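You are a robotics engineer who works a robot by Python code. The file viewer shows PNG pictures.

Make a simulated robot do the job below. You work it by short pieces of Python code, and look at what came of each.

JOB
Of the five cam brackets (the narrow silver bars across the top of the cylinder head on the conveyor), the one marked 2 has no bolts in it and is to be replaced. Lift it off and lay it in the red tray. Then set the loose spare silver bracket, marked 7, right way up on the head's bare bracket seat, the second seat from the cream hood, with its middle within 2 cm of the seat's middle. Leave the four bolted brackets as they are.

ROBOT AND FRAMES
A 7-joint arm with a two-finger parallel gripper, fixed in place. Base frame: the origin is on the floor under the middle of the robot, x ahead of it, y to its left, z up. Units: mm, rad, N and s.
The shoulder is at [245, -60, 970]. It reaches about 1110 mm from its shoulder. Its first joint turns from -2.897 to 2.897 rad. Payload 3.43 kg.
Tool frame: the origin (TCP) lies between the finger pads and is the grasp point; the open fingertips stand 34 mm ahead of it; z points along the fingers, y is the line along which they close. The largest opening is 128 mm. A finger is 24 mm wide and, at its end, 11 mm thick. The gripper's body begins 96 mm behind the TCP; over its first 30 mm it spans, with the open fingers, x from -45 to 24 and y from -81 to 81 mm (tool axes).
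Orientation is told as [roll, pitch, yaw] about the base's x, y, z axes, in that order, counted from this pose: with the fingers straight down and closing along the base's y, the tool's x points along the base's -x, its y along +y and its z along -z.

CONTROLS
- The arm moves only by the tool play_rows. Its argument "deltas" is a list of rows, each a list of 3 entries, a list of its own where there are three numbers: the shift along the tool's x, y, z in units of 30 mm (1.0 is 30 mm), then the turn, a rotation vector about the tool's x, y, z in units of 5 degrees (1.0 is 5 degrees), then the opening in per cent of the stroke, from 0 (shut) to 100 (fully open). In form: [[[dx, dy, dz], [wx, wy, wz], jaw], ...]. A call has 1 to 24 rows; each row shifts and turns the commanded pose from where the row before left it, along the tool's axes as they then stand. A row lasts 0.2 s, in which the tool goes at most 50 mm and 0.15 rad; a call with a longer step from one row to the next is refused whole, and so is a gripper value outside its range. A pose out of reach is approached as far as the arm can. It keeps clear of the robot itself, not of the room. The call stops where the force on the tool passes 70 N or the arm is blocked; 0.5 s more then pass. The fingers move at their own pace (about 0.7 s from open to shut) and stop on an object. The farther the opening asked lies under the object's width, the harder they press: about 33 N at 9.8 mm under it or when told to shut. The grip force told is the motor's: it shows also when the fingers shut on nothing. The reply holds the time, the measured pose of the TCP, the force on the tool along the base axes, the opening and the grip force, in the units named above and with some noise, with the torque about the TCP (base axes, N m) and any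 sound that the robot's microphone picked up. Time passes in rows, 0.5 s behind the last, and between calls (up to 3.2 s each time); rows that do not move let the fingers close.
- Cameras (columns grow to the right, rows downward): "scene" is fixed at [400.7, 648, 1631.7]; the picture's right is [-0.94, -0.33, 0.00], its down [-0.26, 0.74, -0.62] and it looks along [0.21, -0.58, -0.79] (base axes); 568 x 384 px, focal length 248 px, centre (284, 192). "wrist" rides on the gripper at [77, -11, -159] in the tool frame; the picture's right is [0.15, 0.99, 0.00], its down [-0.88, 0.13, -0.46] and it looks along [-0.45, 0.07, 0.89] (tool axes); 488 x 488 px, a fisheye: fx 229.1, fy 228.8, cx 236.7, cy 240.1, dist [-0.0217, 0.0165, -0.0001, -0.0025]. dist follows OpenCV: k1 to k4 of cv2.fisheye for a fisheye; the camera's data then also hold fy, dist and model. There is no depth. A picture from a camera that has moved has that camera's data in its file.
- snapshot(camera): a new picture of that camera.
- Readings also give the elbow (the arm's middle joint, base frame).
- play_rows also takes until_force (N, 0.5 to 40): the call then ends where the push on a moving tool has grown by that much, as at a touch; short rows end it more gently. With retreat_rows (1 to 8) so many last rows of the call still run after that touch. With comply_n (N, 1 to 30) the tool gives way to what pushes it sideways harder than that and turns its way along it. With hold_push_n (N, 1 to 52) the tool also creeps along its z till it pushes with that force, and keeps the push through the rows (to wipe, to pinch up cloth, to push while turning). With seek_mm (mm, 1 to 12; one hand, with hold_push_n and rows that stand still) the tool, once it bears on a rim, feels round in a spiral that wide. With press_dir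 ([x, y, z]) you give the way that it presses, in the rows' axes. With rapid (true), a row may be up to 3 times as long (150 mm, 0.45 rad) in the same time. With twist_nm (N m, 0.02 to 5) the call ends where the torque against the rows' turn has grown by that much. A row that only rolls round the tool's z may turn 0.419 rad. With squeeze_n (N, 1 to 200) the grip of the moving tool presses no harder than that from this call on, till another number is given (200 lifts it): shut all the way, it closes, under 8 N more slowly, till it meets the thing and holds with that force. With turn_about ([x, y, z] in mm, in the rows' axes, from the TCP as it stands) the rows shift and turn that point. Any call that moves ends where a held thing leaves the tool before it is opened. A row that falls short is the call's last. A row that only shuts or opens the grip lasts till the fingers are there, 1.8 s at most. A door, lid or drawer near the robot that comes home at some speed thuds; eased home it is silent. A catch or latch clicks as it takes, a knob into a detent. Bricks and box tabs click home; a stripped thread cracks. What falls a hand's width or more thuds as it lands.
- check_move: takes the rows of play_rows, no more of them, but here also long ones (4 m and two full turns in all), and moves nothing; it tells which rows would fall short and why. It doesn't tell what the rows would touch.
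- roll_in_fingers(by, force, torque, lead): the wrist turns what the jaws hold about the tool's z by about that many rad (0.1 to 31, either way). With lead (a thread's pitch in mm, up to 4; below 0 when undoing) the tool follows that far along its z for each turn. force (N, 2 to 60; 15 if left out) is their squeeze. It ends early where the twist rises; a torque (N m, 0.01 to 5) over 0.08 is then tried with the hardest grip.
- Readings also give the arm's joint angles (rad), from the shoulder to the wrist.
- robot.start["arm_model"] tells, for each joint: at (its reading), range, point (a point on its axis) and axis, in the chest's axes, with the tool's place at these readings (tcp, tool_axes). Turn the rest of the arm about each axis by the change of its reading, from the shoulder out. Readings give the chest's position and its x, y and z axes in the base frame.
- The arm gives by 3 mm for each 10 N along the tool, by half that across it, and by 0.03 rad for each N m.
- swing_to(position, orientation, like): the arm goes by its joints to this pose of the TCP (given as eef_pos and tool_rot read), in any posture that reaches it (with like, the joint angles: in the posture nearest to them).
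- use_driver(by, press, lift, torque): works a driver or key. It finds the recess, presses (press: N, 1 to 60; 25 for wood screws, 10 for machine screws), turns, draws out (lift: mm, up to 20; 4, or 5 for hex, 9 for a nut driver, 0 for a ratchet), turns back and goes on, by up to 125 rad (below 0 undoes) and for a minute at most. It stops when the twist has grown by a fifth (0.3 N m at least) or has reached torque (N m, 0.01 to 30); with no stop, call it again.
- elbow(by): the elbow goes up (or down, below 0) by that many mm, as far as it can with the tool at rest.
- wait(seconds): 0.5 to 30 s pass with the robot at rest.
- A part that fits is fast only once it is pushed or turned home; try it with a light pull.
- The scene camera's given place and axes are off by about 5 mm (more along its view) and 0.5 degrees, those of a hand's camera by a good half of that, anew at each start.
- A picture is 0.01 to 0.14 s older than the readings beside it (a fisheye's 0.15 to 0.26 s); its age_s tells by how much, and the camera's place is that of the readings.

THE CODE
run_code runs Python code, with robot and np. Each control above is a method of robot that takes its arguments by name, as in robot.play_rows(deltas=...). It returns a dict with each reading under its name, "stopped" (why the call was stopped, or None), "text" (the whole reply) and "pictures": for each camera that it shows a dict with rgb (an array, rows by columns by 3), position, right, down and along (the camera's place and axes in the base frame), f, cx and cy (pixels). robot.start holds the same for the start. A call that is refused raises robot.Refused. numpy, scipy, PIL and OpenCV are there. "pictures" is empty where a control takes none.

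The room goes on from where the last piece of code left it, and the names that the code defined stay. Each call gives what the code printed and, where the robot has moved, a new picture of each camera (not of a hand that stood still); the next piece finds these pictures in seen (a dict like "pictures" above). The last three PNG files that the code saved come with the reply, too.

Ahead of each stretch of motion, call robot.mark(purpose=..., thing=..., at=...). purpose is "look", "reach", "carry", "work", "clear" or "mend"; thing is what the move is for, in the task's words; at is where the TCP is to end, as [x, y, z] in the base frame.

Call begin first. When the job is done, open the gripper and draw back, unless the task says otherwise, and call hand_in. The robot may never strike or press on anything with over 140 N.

Request:
begin()

```text
The code runs in /workdir/runs/start0.
t: 0.0
eef_pos: [386.8, 286.7, 1351.4]
tool_rot: [0.001, 0.0, 0.0]
wrist_force: [0.4, 1.1, 0.2]
moment: [0.0, 0.01, 0.01]
width: 127.8
grasp_force: 0.0
joint angles: [-1.075, -0.086, 0.141, 1.297, -0.002, 1.923, 1.218]
elbow: [240.3, -57.0, 1427.8]
chest position: [257.5, -0.2, 965.9]
chest axes: [[0.9999, 0.0, -0.0136], [0.0, 1.0, 0.0], [0.0136, 0.0, 0.9999]]
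at 0 s; pictures: scene, wrist
```

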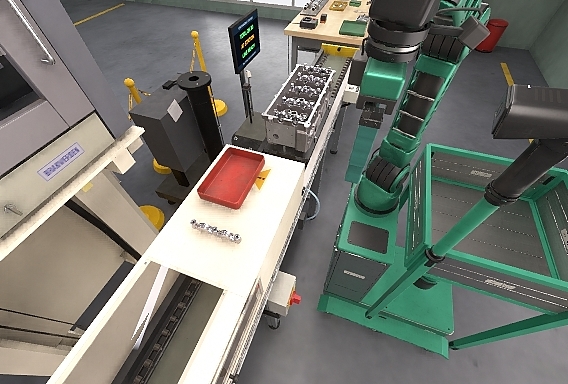

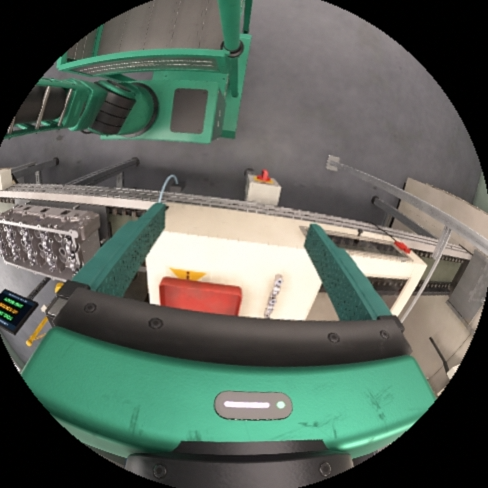

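```python
from PIL import Image
import cv2
st=robot.start
print({k:v for k,v in st.items() if k not in('pictures',)})
for c,p in st['pictures'].items():
    print(c,{k:v for k,v in p.items() if k!='rgb'})
def crop(p,box,s,name):
    im=Image.fromarray(p['rgb']).crop(box); im=im.resize((im.width*s,im.height*s),Image.BICUBIC); im.save(name)
crop(st['pictures']['scene'],(240,40,370,170),8,'a.png')
crop(st['pictures']['scene'],(160,130,310,270),7,'b.png')
crop(st['pictures']['wrist'],(0,160,330,360),4,'c.png')
```

```text
{'stopped': None, 'text': 't: 0.0\neef_pos: [386.8, 286.7, 1351.4]\ntool_rot: [0.001, 0.0, 0.0]\nwrist_force: [0.4, 1.1, 0.2]\nmoment: [0.0, 0.01, 0.01]\nwidth: 127.8\ngrasp_force: 0.0\njoint angles: [-1.075, -0.086, 0.141, 1.297, -0.002, 1.923, 1.218]\nelbow: [240.3, -57.0, 1427.8]\nchest position: [257.5, -0.2, 965.9]\nchest axes: [[0.9999, 0.0, -0.0136], [0.0, 1.0, 0.0], [0.0136, 0.0, 0.9999]]', 't': 0.0, 'eef_pos': [386.8, 286.7, 1351.4], 'tool_rot': [0.001, 0.0, 0.0], 'wrist_force': [0.4, 1.1, 0.2], 'moment': [0.0, 0.01, 0.01], 'width': 127.8, 'grasp_force': 0.0, 'joint angles': [-1.075, -0.086, 0.141, 1.297, -0.002, 1.923, 1.218], 'elbow': [240.3, -57.0, 1427.8], 'chest position': [257.5, -0.2, 965.9], 'chest axes': [[0.9999, 0.0, -0.0136], [0.0, 1.0, 0.0], [0.0136, 0.0, 0.9999]], 'arm_model': {'at': [-1.0753, -0.08587, 0.14085, 1.29748, -0.00192, 1.92335, 1.21772], 'range': [[-2.86234, 2.86234], [-1.46608, 2.05949], [-2.56563, 2.56563], [0.03491, 2.56563], [-1.46608, 1.46608], [-2.00713, 2.00713], [-3.00197, 3.00197]], 'point': [[-11.2, -60.0, -146.5], [-13.3, -60.0, 3.5], [-20.7, -70.3, 139.6], [-23.8, -55.7, 461.0], [70.9, 210.5, 612.6], [98.1, 286.4, 643.2], [100.0, 286.5, 573.2]], 'axis': [[0.0136, 0.0, -0.9999], [-0.8797, 0.4754, -0.012], [-0.0544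, -0.0755, 0.9957], [-0.9373, 0.3476, -0.0248], [0.1453, 0.325, -0.9345], [-0.9379, 0.3459, -0.0255], [0.0276, 0.0011, -0.9996]], 'slides': [False, False, False, False, False, False, False], 'tcp': [105.0, 286.7, 392.3], 'tool_axes': [[-0.9996, 0.0002, -0.0276], [0.0001, 1.0, 0.0011], [0.0276, 0.0011, -0.9996]]}}
scene {'position': array([ 400.7,  648. , 1631.7]), 'right': array([-0.9425, -0.3343,  0.    ]), 'down': array([-0.2626,  0.7404, -0.6188]), 'along': array([ 0.2068, -0.5832, -0.7856]), 'f': 247.5, 'cx': 284.0, 'cy': 192.0, 'age_s': 0.021}
wrist {'position': array([ 310.3,  274.4, 1511.7]), 'right': array([-0.1462,  0.9892,  0.0021]), 'down': array([0.88  , 0.129 , 0.4571]), 'along': array([ 0.4519,  0.0686, -0.8894]), 'f': 229.1, 'cx': 236.7, 'cy': 240.1, 'fy': 228.8, 'dist': array([-0.0217,  0.0165, -0.0001, -0.0025]), 'model': 'fisheye', 'age_s': 0.251}
at 0 s; pictures: a.png, b.png, c.png
```

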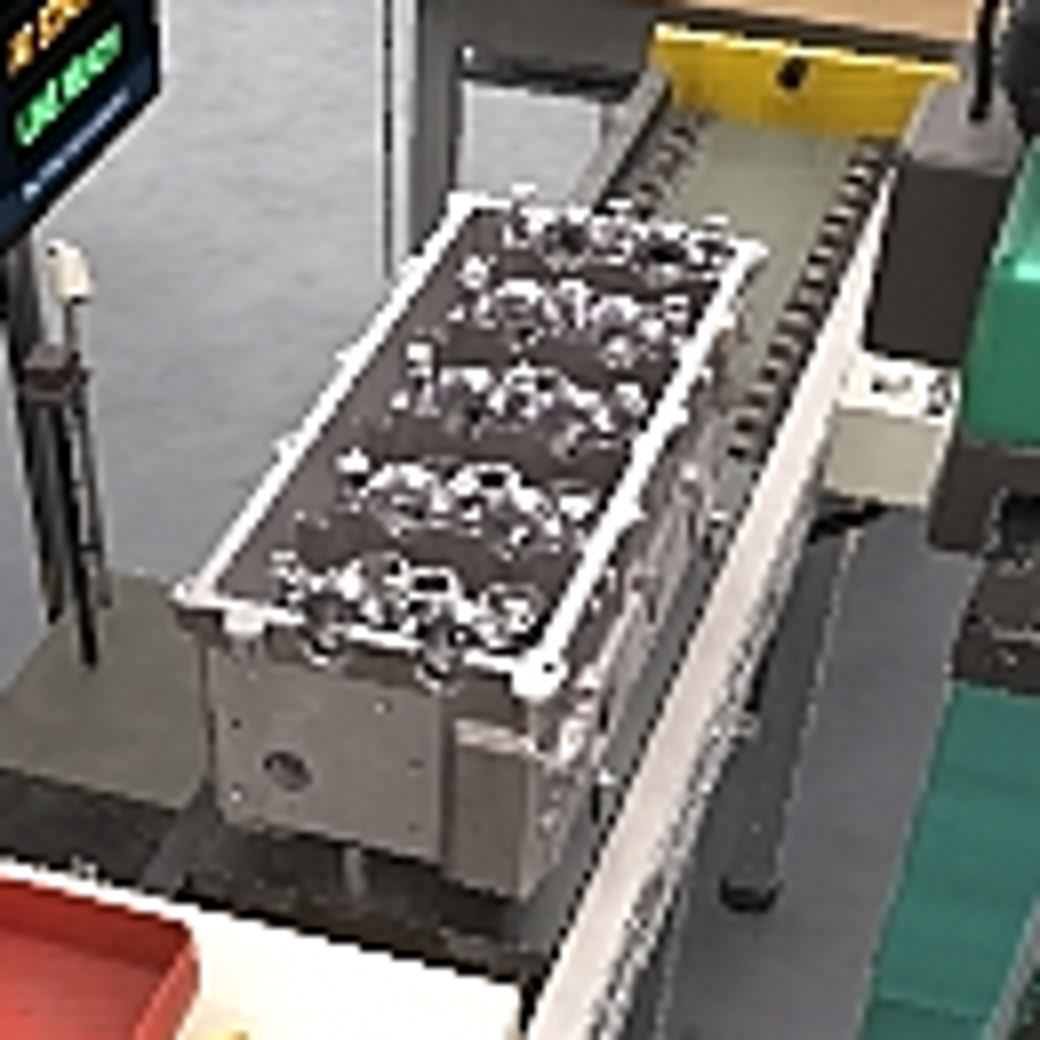

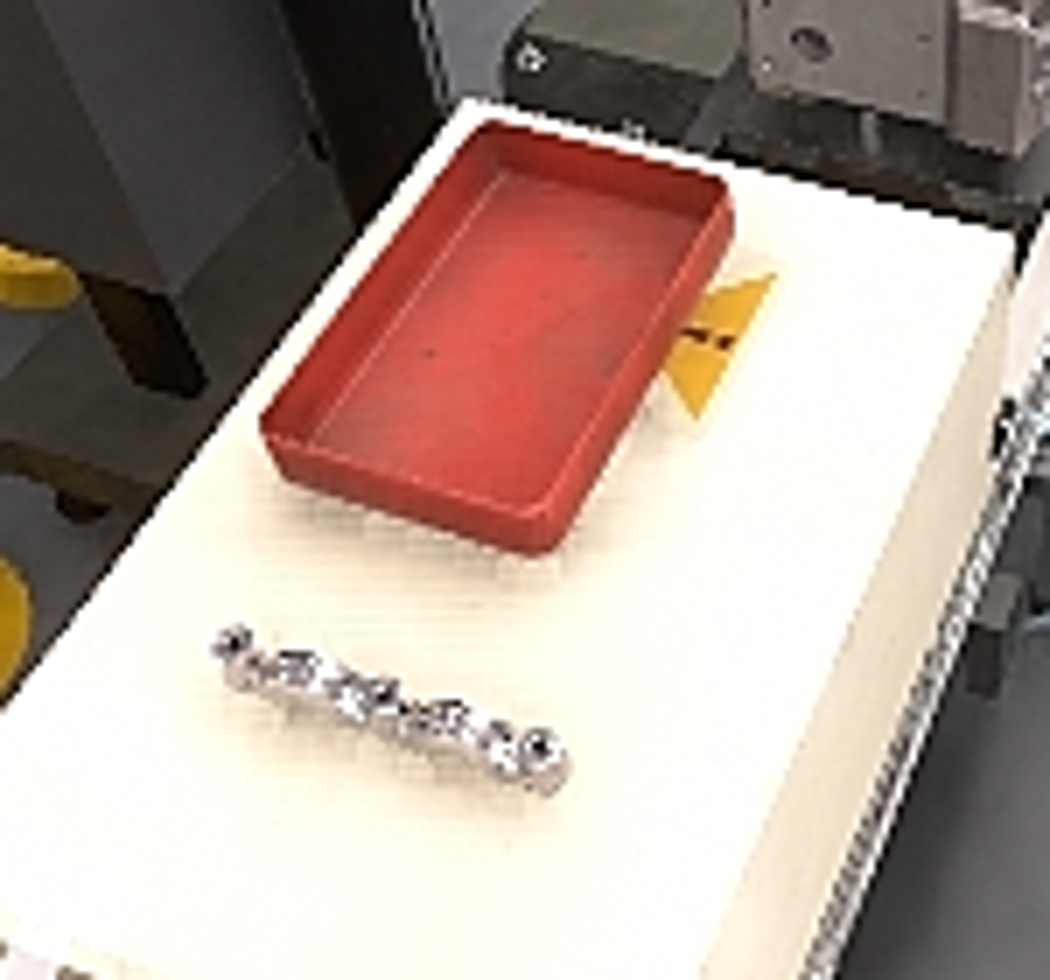

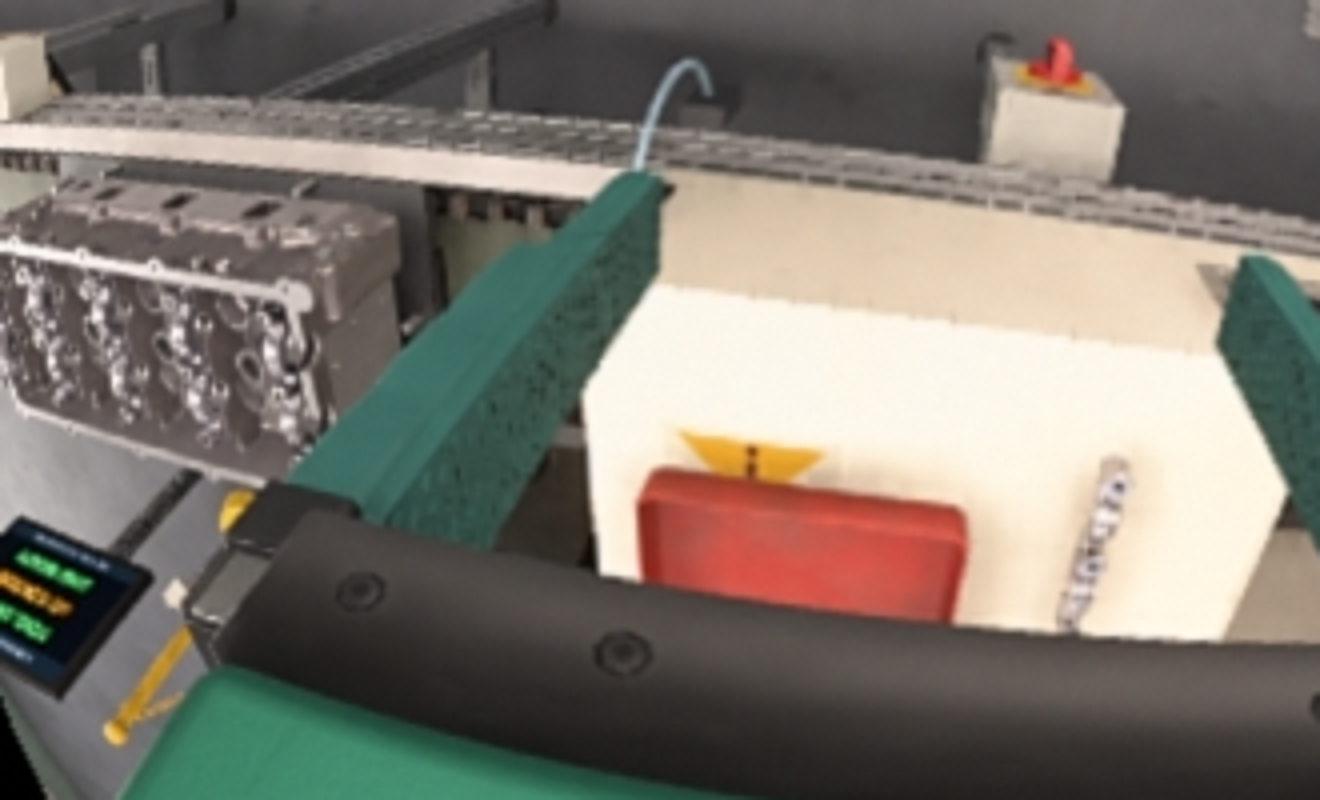

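```python
from scipy.spatial.transform import Rotation as Rot
from scipy.optimize import least_squares
np.set_printoptions(precision=3,suppress=True)
def ray(p,u,v):
    if p.get('model')=='fisheye':
        x=(u-p['cx'])/p['f']; y=(v-p['cy'])/p['fy']; td=np.hypot(x,y); k=p['dist']; t=td
        for _ in range(20):
            t=td/(1+k[0]*t**2+k[1]*t**4+k[2]*t**6+k[3]*t**8)
        d=np.array([x/td*np.sin(t),y/td*np.sin(t),np.cos(t)])
    else:
        d=np.array([(u-p['cx'])/p['f'],(v-p['cy'])/p['f'],1.])
    w=d[0]*p['right']+d[1]*p['down']+d[2]*p['along']
    return np.array(p['position'],float),w/np.linalg.norm(w)
def proj(p,X):
    X=np.asarray(X,float); D=X-p['position']
    x=D@p['right'];y=D@p['down'];z=D@p['along']
    if p.get('model')=='fisheye':
        r=np.hypot(x,y)+1e-9;t=np.arctan2(r,z);k=p['dist']
        td=t*(1+k[0]*t**2+k[1]*t**4+k[2]*t**6+k[3]*t**8)
        return np.stack([p['cx']+p['f']*td*x/r,p['cy']+p['fy']*td*y/r],-1)
    return np.stack([p['cx']+p['f']*x/z,p['cy']+p['f']*y/z],-1)
def tri(*obs):
    A=np.zeros((3,3));b=np.zeros(3)
    for p,u,v in obs:
        o,d=ray(p,u,v);M=np.eye(3)-np.outer(d,d);A+=M;b+=M@o
    X=np.linalg.solve(A,b)
    return X,[np.round(proj(p,X)-[u,v],1) for p,u,v in obs]
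def onz(p,u,v,z):
    o,d=ray(p,u,v);return o+d*(z-o[2])/d[2]
S0=st['pictures']['scene'];W0=st['pictures']['wrist']
A=lambda x,y:(240+x/8-.5,40+y/8-.5)
B=lambda x,y:(160+x/7-.5,130+y/7-.5)
C=lambda x,y:(x/4-.5,160+y/4-.5)
for n,s,w in [('head near corner',A(540,672),C(295,293)),('tri1',B(778,270),C(678,430)),('tri2',B(697,421),C(824,452)),('hood corner',B(1012,238),C(660,283)),('spare near',B(540,745),C(1119,485)),('tray c',B(540,515),C(962,525)),('tray c2',B(728,180),C(645,495))]:
    print(n,*tri((S0,*s),(W0,*w)))
```

```text
head near corner [ 584.043 -129.441 1051.032] [array([-0.2, -0.6]), array([ 0.5, -0.7])]
tri1 [ 617.721  163.367 1082.406] [array([-0.5, -0.8]), array([ 0.6, -1.1])]
tri2 [ 620.337  250.035 1078.522] [array([-0.8, -1.1]), array([ 0.8, -1.5])]
hood corner [ 509.159  162.488 1128.889] [array([1.2, 1.4]), array([-1.2,  2.3])]
spare near [ 604.468  417.294 1102.13 ] [array([-0.6, -0.8]), array([ 0.5, -0.9])]
tray c [ 644.585  332.631 1104.956] [array([-0.2, -0.2]), array([ 0.1, -0.3])]
tray c2 [ 643.503  151.044 1116.001] [array([-0.3, -0.6]), array([ 0.4, -0.8])]
at 0 s; pictures: none, as the robot has not moved
```

```python
for n,s in [('near-right',A(540,672)),('near-left',A(188,595)),('far-left',A(462,203)),('far-right',A(755,250)),('b2 far',A(352,462)),('b2 mid',A(490,475)),('b2 near',A(575,505)),('b1 mid',A(428,580)),('b3 mid',A(540,380))]:
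    print(n,onz(S0,*s,1051),onz(S0,*s,1070))
for n,s in [('sp1',B(235,638)),('sp2',B(540,745)),('spm',B(380,692)),('t1',B(540,515)),('t2',B(728,180)),('t3',B(490,120)),('t4',B(260,425))]:
    print(n,onz(S0,*s,1105))
def ortho(p,x0,x1,y0,y1,z,s,name=None,grid=20):
    # picture: up=+x, left=+y
    xs=np.arange(x1,x0,-1/s);ys=np.arange(y1,y0,-1/s)
    Y,X=np.meshgrid(ys,xs);P=np.stack([X,Y,np.full_like(X,z)],-1)
    uv=proj(p,P).astype(np.float32)
    im=cv2.remap(np.ascontiguousarray(p['rgb']),uv[...,0],uv[...,1],cv2.INTER_CUBIC)
    if grid:
        for x in range(int(np.ceil(x0/grid)*grid),int(x1),grid):
            r=int((x1-x)*s);cv2.line(im,(0,r),(12,r),(0,255,0),1);cv2.putText(im,str(x),(14,r+4),0,0.4,(0,255,0),1)
            for y in range(int(np.ceil(y0/grid)*grid),int(y1),grid):
                cv2.circle(im,(int((y1-y)*s),r),1,(0,255,0),-1)
        for y in range(int(np.ceil(y0/grid)*grid),int(y1),grid):
            c=int((y1-y)*s);cv2.line(im,(c,0),(c,12),(0,255,0),1);cv2.putText(im,str(y),(c-14,24),0,0.4,(0,255,0),1)
    if name: Image.fromarray(im).save(name)
    return im
ortho(S0,540,820,-560,-80,1055,2.5,'a.png');ortho(W0,540,820,-560,-80,1055,2.5,'b.png');
Image.fromarray(S0['rgb']).resize((1704,1152),Image.BICUBIC).save('c.png')
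```

```text
near-right [ 582.087 -126.333 1051.   ] [ 576.152 -100.997 1070.   ]
near-left [ 764.367 -127.76  1051.   ] [ 752.468 -102.378 1070.   ]
far-left [ 762.238 -570.345 1051.   ] [ 750.409 -530.481 1070.   ]
far-right [ 575.854 -571.641 1051.   ] [ 570.123 -531.735 1070.   ]
b2 far [ 727.966 -268.464 1051.   ] [ 717.258 -238.478 1070.   ]
b2 mid [ 654.74  -281.098 1051.   ] [ 646.428 -250.699 1070.   ]
b2 near [ 604.597 -268.839 1051.   ] [ 597.926 -238.841 1070.   ]
b1 mid [ 655.961 -179.716 1051.   ] [ 647.609 -152.634 1070.   ]
b3 mid [ 656.725 -382.643 1051.   ] [ 648.348 -348.921 1070.   ]
sp1 [ 721.848  417.774 1105.   ]
sp2 [ 601.003  419.88  1105.   ]
spm [ 662.461  419.895 1105.   ]
t1 [ 643.813  333.181 1105.   ]
t2 [ 646.647  142.617 1105.   ]
t3 [ 763.064  142.397 1105.   ]
t4 [ 765.724  330.721 1105.   ]
at 0 s; pictures: a.png, b.png, c.png
```

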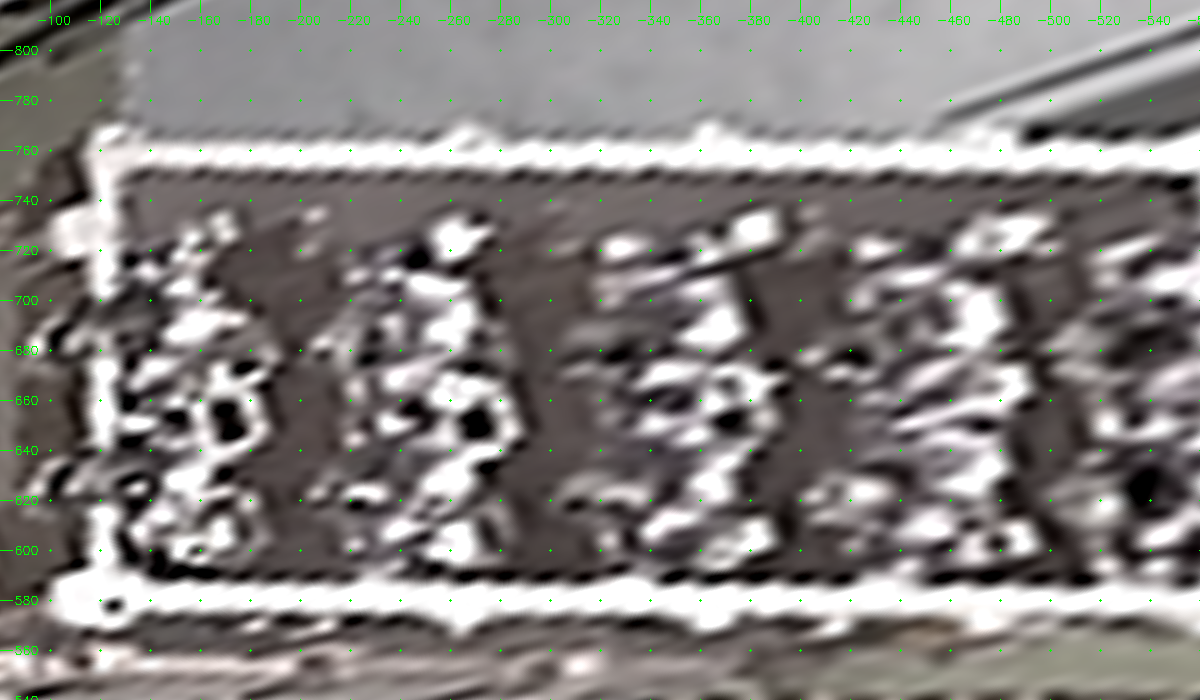

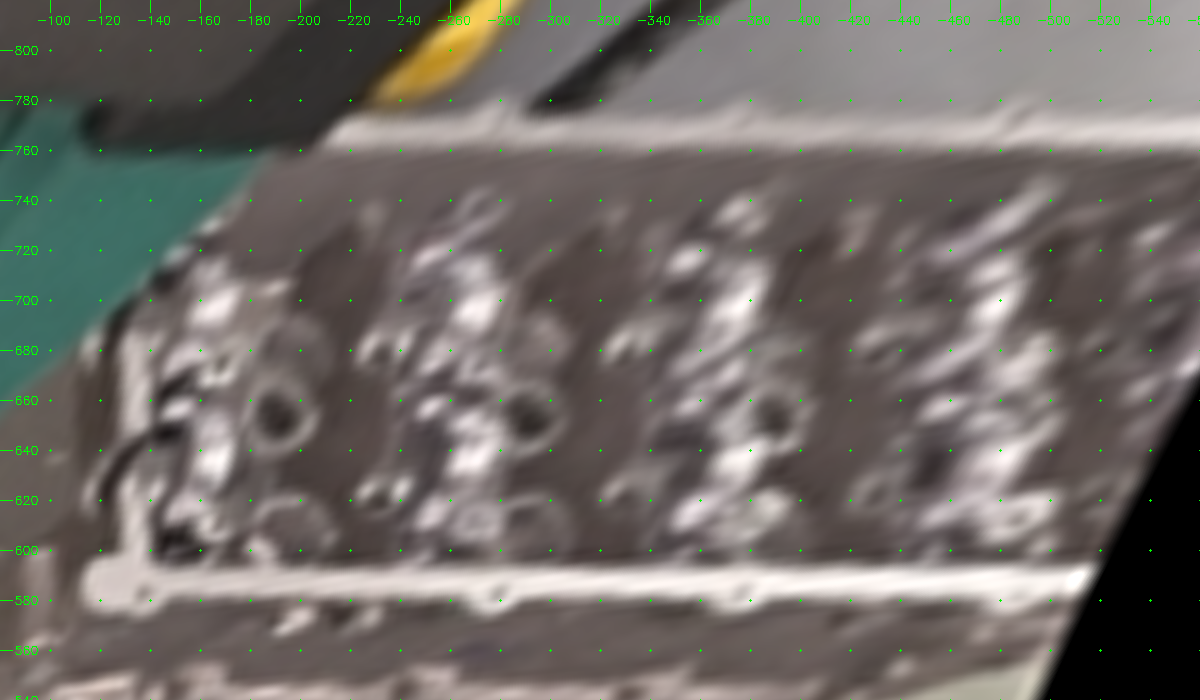

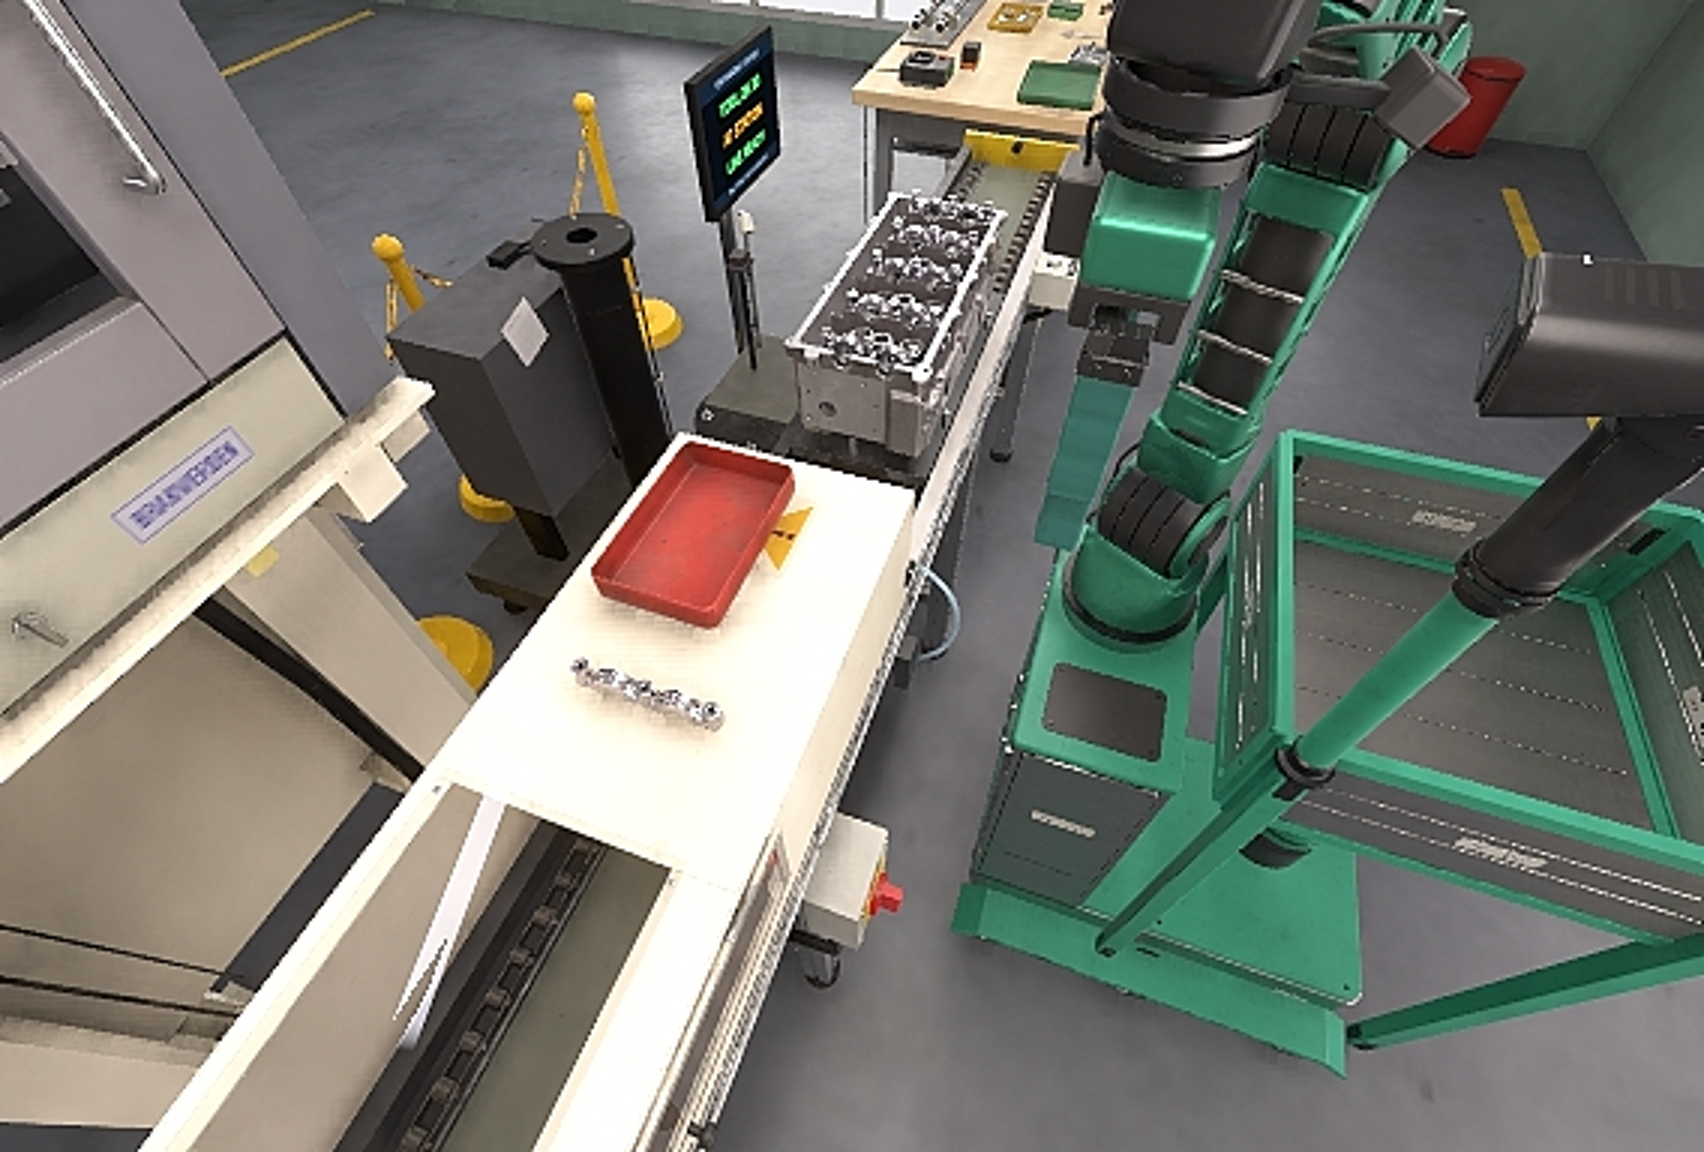

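```python
print('monitor',*tri((S0,244,42),(W0,15,311)))
R0=np.diag([-1.,1,-1])
def Rof(rpy): return Rot.from_euler('xyz',rpy).as_matrix()@R0
last=st
def mkrows(poses,p0=None,R=None):
    p=np.array(last['eef_pos'] if p0 is None else p0,float);R=Rof(last['tool_rot']) if R is None else R
    rows=[]
    for q,Rq,j in poses:
        d=R.T@(q-p)/30; w=np.degrees(Rot.from_matrix(R.T@Rq).as_rotvec())/5
        rows.append([[float(round(x,4)) for x in d],[float(round(x,4)) for x in w],float(round(j,2))]);p=q;R=Rq
    return rows
def path(ctrl,rpy,n,j0,j1=None,p0=None,rpy0=None,rot_span=(0,1),jaw_span=(0,1),ramp=0.25):
    # Bezier through control points, trapezoid speed
    j1=j0 if j1 is None else j1
    p0=np.array(last['eef_pos'] if p0 is None else p0,float)
    Ra=Rof(last['tool_rot'] if rpy0 is None else rpy0);Rb=Rof(rpy)
    P=np.array([p0]+[np.array(c,float) for c in ctrl])
    t=np.linspace(0,1,600)[:,None,None];Q=np.repeat(P[None],600,0)
    while Q.shape[1]>1: Q=Q[:,:-1]*(1-t)+Q[:,1:]*t
    Q=Q[:,0];L=np.r_[0,np.cumsum(np.linalg.norm(np.diff(Q,axis=0),axis=1))]
    m=(np.arange(n)+.5)/n;v=np.minimum(1,np.minimum(m,1-m)/ramp) if ramp else np.ones(n);s=np.cumsum(v)/v.sum()
    rv=Rot.from_matrix(Ra.T@Rb).as_rotvec();out=[]
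    for si in s:
        q=np.array([np.interp(si*L[-1],L,Q[:,k]) for k in range(3)])
        a=np.clip((si-rot_span[0])/(rot_span[1]-rot_span[0]),0,1);b=np.clip((si-jaw_span[0])/(jaw_span[1]-jaw_span[0]),0,1)
        out.append((q,Ra@Rot.from_rotvec(rv*a).as_matrix(),j0+(j1-j0)*b))
    return out
def play(rows,**k):
    global last
    last=robot.play_rows(deltas=rows,**k);print(last['text']);return last
rows=mkrows(path([(560,150,1350),(650,-200,1300),(655,-250,1190)],[0,0,0],20,100,55))
print(max(np.linalg.norm(r[0])*30 for r in rows))
print(robot.check_move(deltas=rows)['text'])
```

```text
monitor [1180.736 -824.052 1005.068] [array([0.2, 1.5]), array([-0.9,  0.9])]
43.23522366080694
every row is in reach
at 0 s; pictures: scene, wrist
```

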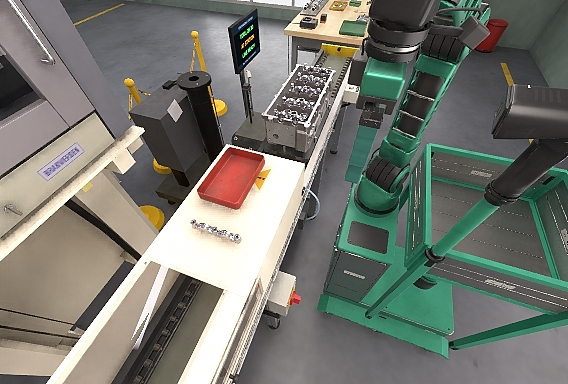

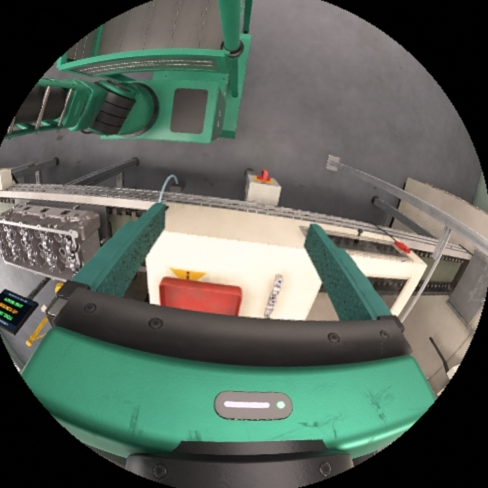

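```python
robot.mark(purpose="reach",thing="cam bracket marked 2",at=[658,-252,1180])
r=play(mkrows(path([(540,100,1350),(650,-220,1300),(658,-252,1180)],[0,0,0],20,100,60)))
W1=robot.snapshot(camera='wrist')['pictures']['wrist'];S1=robot.snapshot(camera='scene')['pictures']['scene']
crop(W1,(110,60,390,300),4,'a.png')
ortho(W1,560,790,-400,-110,1055,4,'b.png');
```

```text
t: 5.9
eef_pos: [663.6, -255.2, 1178.9]
tool_rot: [0.01, 0.002, 0.002]
wrist_force: [-0.2, -0.8, 0.0]
moment: [0.0, 0.03, 0.02]
width: 76.3
grasp_force: 0.1
joint angles: [-0.827, 0.0, -1.33, 1.639, -0.223, 1.497, -0.283]
elbow: [281.3, -80.7, 1426.8]
joints allow a turn about the tool's z of: [3.316, -3.665]
chest position: [257.5, -0.2, 965.9]
chest axes: [[0.9999, 0.0, -0.0137], [0.0, 1.0, 0.0], [0.0137, 0.0, 0.9999]]
at 6 s; pictures: scene, wrist, a.png, b.png
```

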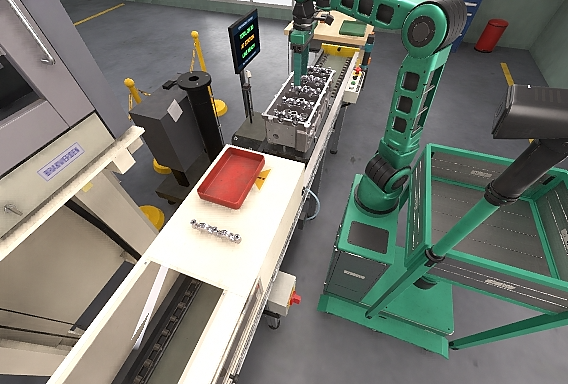

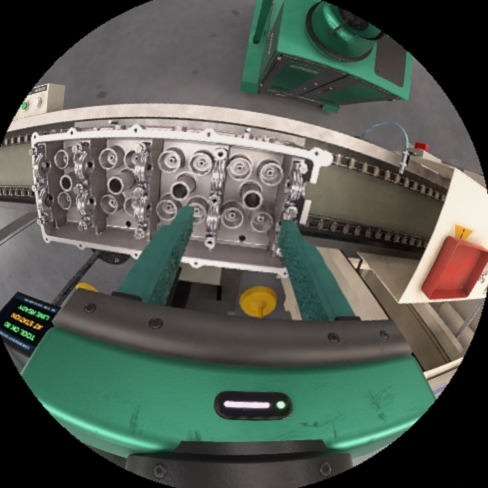

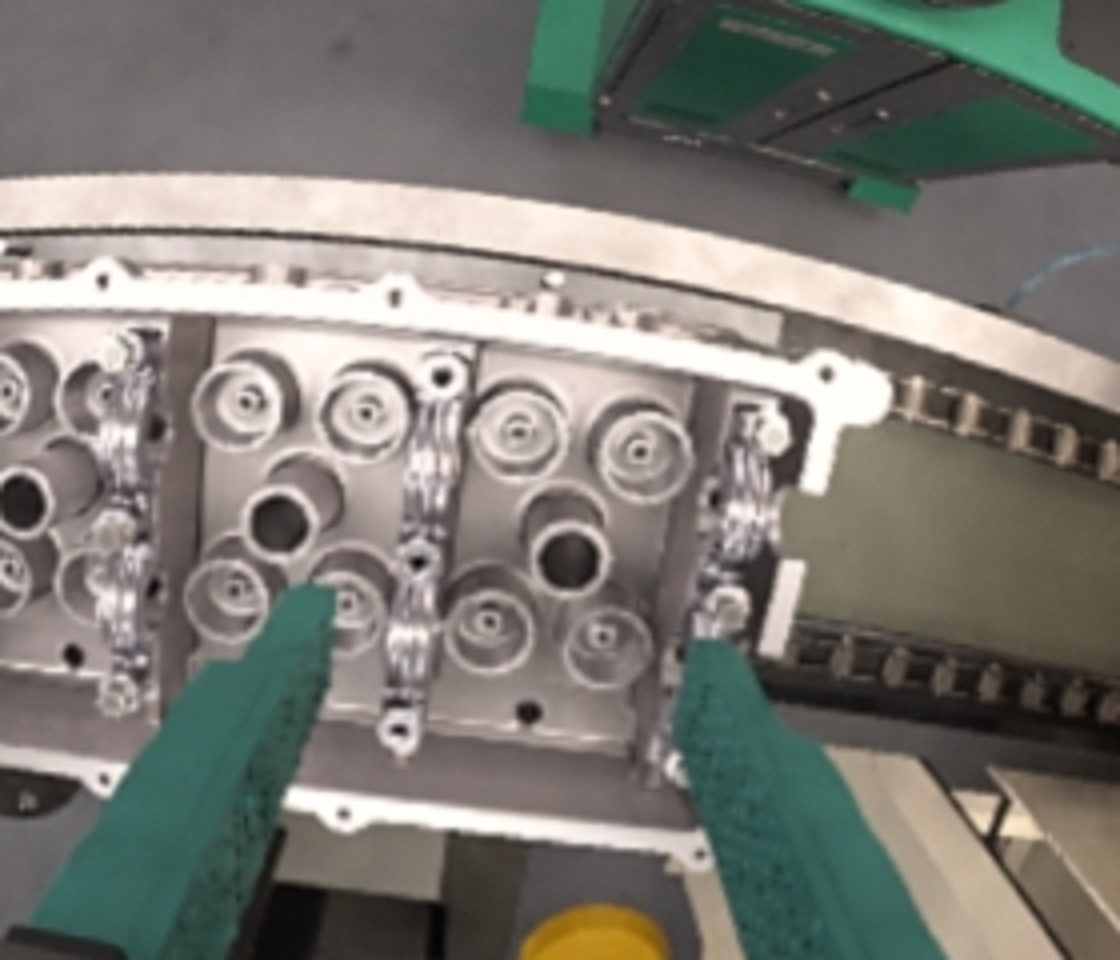

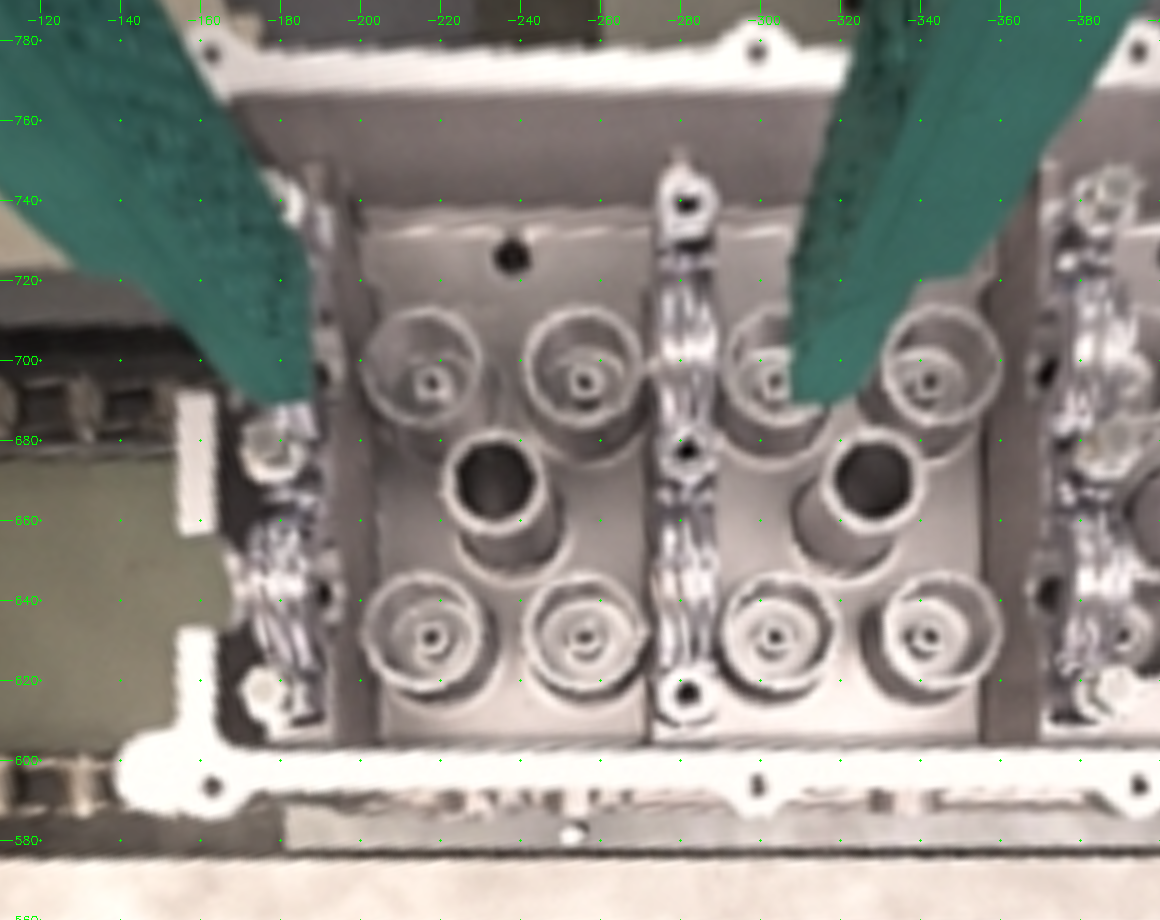

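```python
print(robot.snapshot(camera='wrist')['text']); print({k:v for k,v in W1.items() if k!='rgb'})
D=lambda x,y:(110+x/4-.5,60+y/4-.5)
def O(p,x,y,z=1055): return (p,*proj(p,[x,y,z]))
feats={'corner hole':[O(S0,578,-125),O(W0,582,-137),O(W1,593.5,-163)],
'lug near1':[O(S0,576,-263),O(W0,583,-277),O(W1,593.5,-299.5)],
'lug far1':[O(S0,762,-265),O(W0,771,-277),O(W1,777,-299)],
'lug far2':[O(S0,762,-364),O(W0,771,-376),O(W1,777,-394.5)],
'tube1':[O(S0,652,-170),O(W0,654,-190),O(W1,670,-233.5)],
'tube2':[O(S0,651,-270),O(W0,653,-290),O(W1,670,-328.5)],
'b2far':[O(S0,724,-263),O(W0,735,-272),O(W1,739,-281.5)],
'b2near':[O(S0,602,-262),O(W0,611,-270),O(W1,616.5,-281.5)],
}
for n,o in feats.items():
    print(n,*tri(*o),'| WW',*tri(*o[1:]),'| SW',tri(o[0],o[2])[0])
crop(W1,(130,130,320,270),7,'a.png')
crop(W1,(20,110,170,270),7,'b.png')
```

```text
taken
{'position': array([ 587.9, -269. , 1338.2]), 'right': array([-0.149,  0.989,  0.011]), 'down': array([0.881, 0.127, 0.455]), 'along': array([ 0.448,  0.077, -0.891]), 'f': 229.1, 'cx': 236.7, 'cy': 240.1, 'fy': 228.8, 'dist': array([-0.022,  0.017, -0.   , -0.003]), 'model': 'fisheye', 'age_s': 0.229}
corner hole [ 590.848 -155.063 1033.849] [array([-1.4, -0.6]), array([ 0. , -1.1]), array([ 0.5, -2.1])] | WW [ 593.999 -155.348 1034.657] [array([-0., -0.]), array([0. , 0.1])] | SW [ 589.495 -155.355 1032.158]
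lug near1 [ 590.775 -301.573 1032.785] [array([-1.6, -0.8]), array([ 0.1, -1.5]), array([ 0.6, -2.3])] | WW [ 594.43  -301.382 1035.034] [array([-0.1, -0.2]), array([0.2, 0.4])] | SW [ 588.941 -303.317 1028.848]
lug far1 [ 783.336 -298.889 1037.318] [array([-1.7, -1.1]), array([-0.5, -1.3]), array([ 1.4, -2.7])] | WW [ 790.805 -301.094 1034.92 ] [array([-0. , -0.1]), array([0. , 0.2])] | SW [ 781.415 -300.466 1036.387]
lug far2 [ 781.618 -398.249 1039.601] [array([-1.5, -1.1]), array([-0.4, -1.1]), array([ 1.5, -2.7])] | WW [ 789.9   -402.92  1036.025] [array([-0., -0.]), array([0. , 0.1])] | SW [ 780.231 -400.15  1038.216]
tube1 [ 677.361 -228.057 1016.693] [array([-1.7, -0.9]), array([-0.2, -1.4]), array([ 0.9, -2.3])] | WW [ 681.67  -228.493 1017.172] [array([-0.1, -0.2]), array([0.1, 0.5])] | SW [ 675.747 -229.187 1014.552]
tube2 [ 676.622 -335.657 1016.806] [array([-1.6, -0.9]), array([-0.1, -1.2]), array([ 0.8, -2.8])] | WW [ 681.012 -336.346 1017.499] [array([-0., -0.]), array([0. , 0.1])] | SW [ 675.473 -337.468 1013.82 ]
b2far [ 737.692 -280.764 1047.292] [array([-1.6, -1.1]), array([-0.3, -1.1]), array([ 1.1, -3.2])] | WW [ 743.102 -281.976 1046.703] [array([0. , 0.1]), array([-0.1, -0.2])] | SW [ 736.403 -281.898 1046.02 ]
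b2near [ 613.705 -281.74  1044.148] [array([-1.6, -0.7]), array([-0.1, -1.2]), array([ 0.6, -2.9])] | WW [ 617.564 -281.933 1044.986] [array([-0., -0.]), array([0., 0.])] | SW [ 612.275 -282.981 1041.65 ]
at 6 s; pictures: a.png, b.png
```

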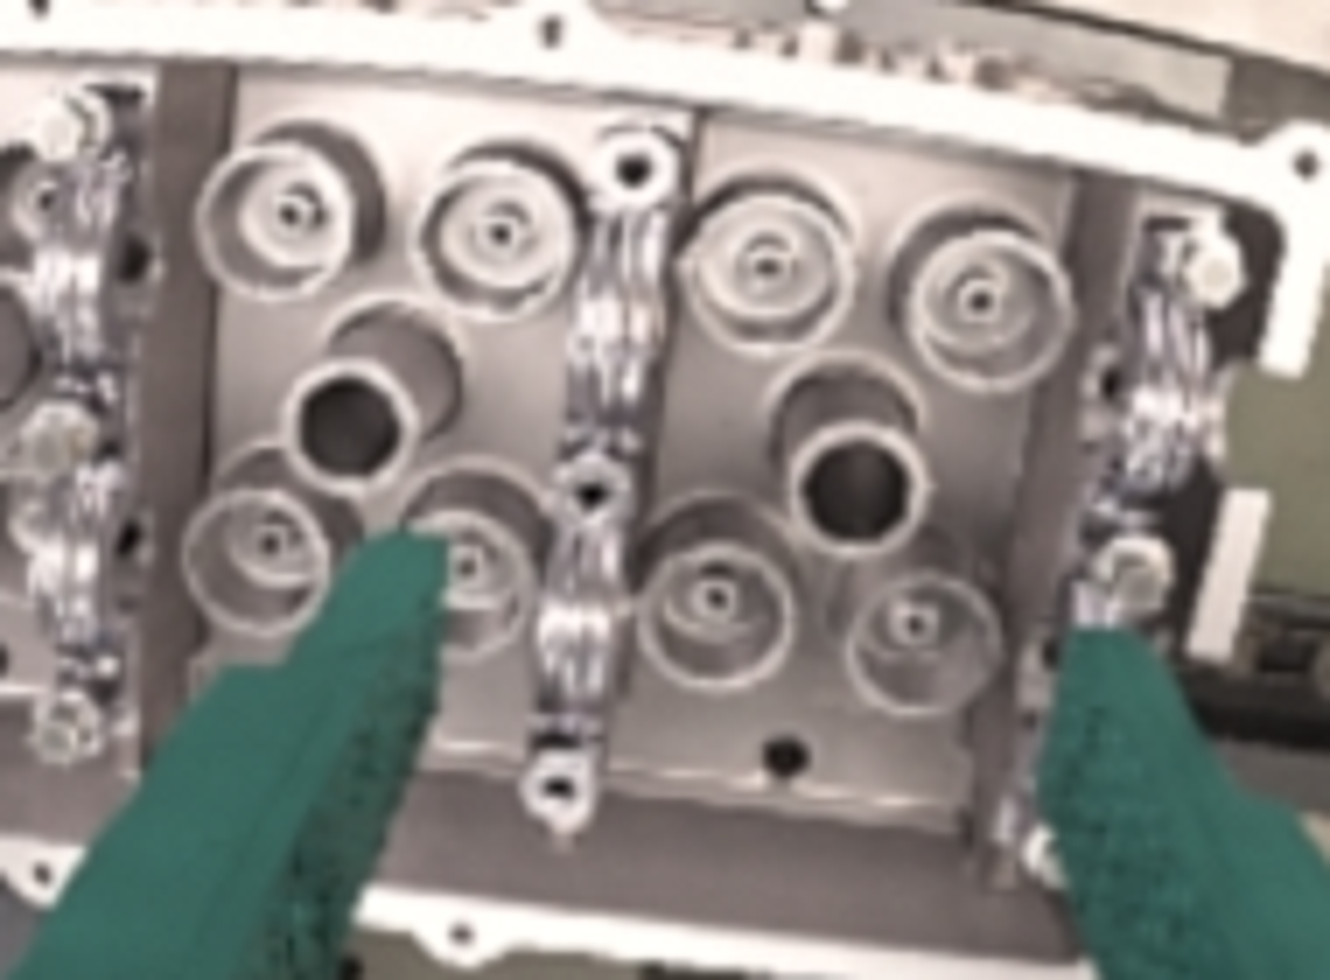

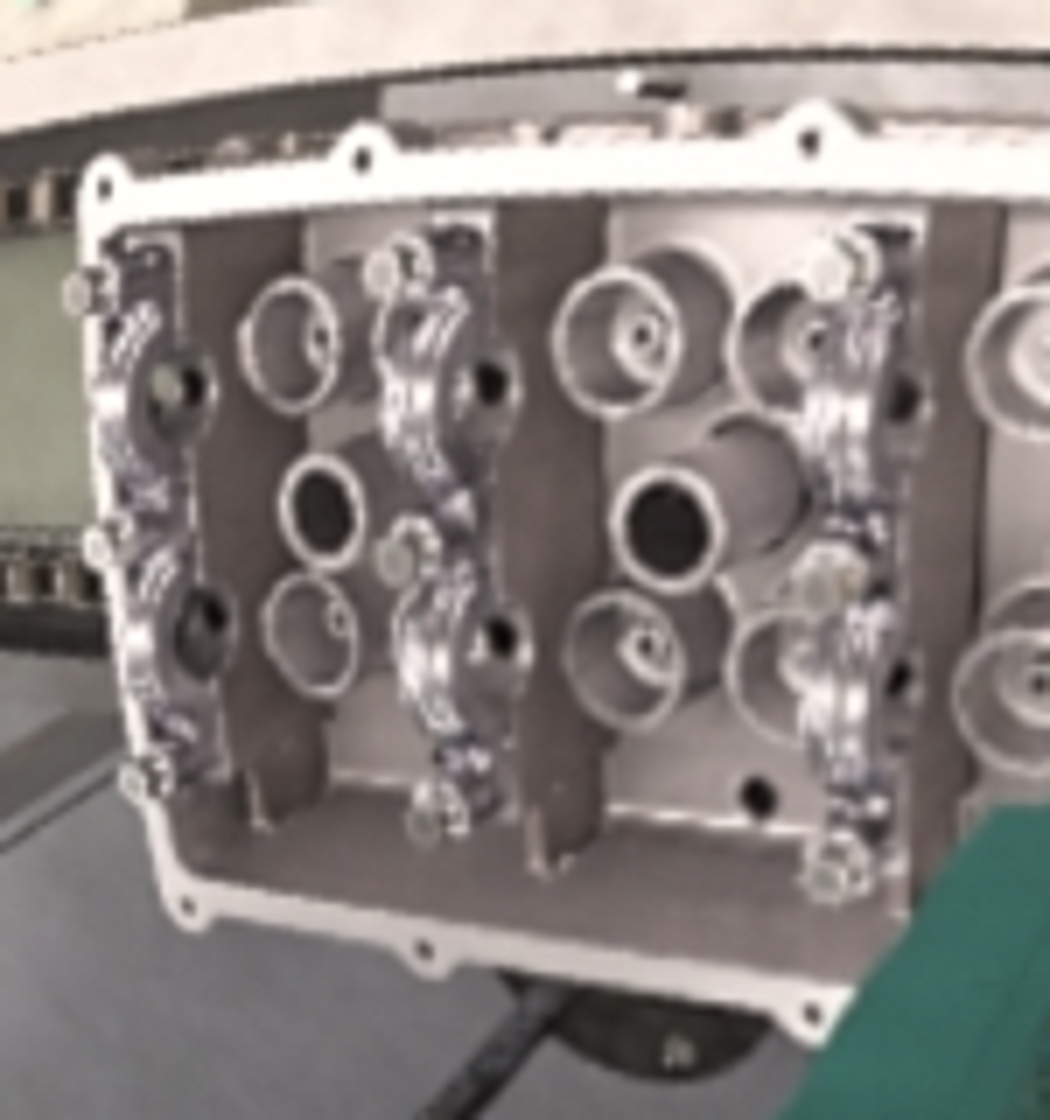

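```python
def toolcam(p,r):
    R=Rof(r['tool_rot']);q=dict(p);q['position']=R.T@(p['position']-np.array(r['eef_pos']))
    for k in('right','down','along'):q[k]=R.T@p[k]
    return q
def toolview(p,r):
    q=toolcam(p,r)
    for k in('position','right','down','along'):q[k]=R0@q[k]
    return q
r1=last
print({k:toolcam(W1,r1)[k] for k in('position','right','down','along')})
print({k:toolcam(W0,st)[k] for k in('position','right','down','along')})
a=ortho(toolview(W1,r1),-30,40,-90,90,-34,7,grid=10);b=ortho(toolview(W0,st),-30,40,-90,90,-34,7,grid=10)
Image.fromarray(np.vstack([a,b])).save('a.png')
im=Image.fromarray(S0['rgb']).crop((330,90,400,200)).resize((700,1100),Image.BICUBIC);im=np.array(im)
for x in(-12,12):
  for y in(-64,-75,64,75):
    u=proj(S0,np.array(st['eef_pos'])+[x,y,-34]);cv2.circle(im,(int((u[0]+.5-330)*10),int((u[1]+.5-90)*10)),4,(255,0,0),-1)
Image.fromarray(im).save('b.png')
im=Image.fromarray(S1['rgb']).crop((270,20,340,130)).resize((700,1100),Image.BICUBIC);im=np.array(im)
for x in(-12,12):
  for y in(-38,-49,38,49):
    u=proj(S1,np.array(r1['eef_pos'])+[x,y,-34]);cv2.circle(im,(int((u[0]+.5-270)*10),int((u[1]+.5-20)*10)),4,(255,0,0),-1)
Image.fromarray(im).save('c.png')
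```

```text
{'position': array([  76.046,  -12.056, -159.277]), 'right': array([ 0.147,  0.989, -0.001]), 'down': array([-0.881,  0.13 , -0.455]), 'along': array([-0.45 ,  0.068,  0.89 ])}
{'position': array([  76.5  ,  -12.14 , -160.312]), 'right': array([ 0.146,  0.989, -0.001]), 'down': array([-0.88 ,  0.129, -0.457]), 'along': array([-0.452,  0.068,  0.889])}
at 6 s; pictures: a.png, b.png, c.png
```

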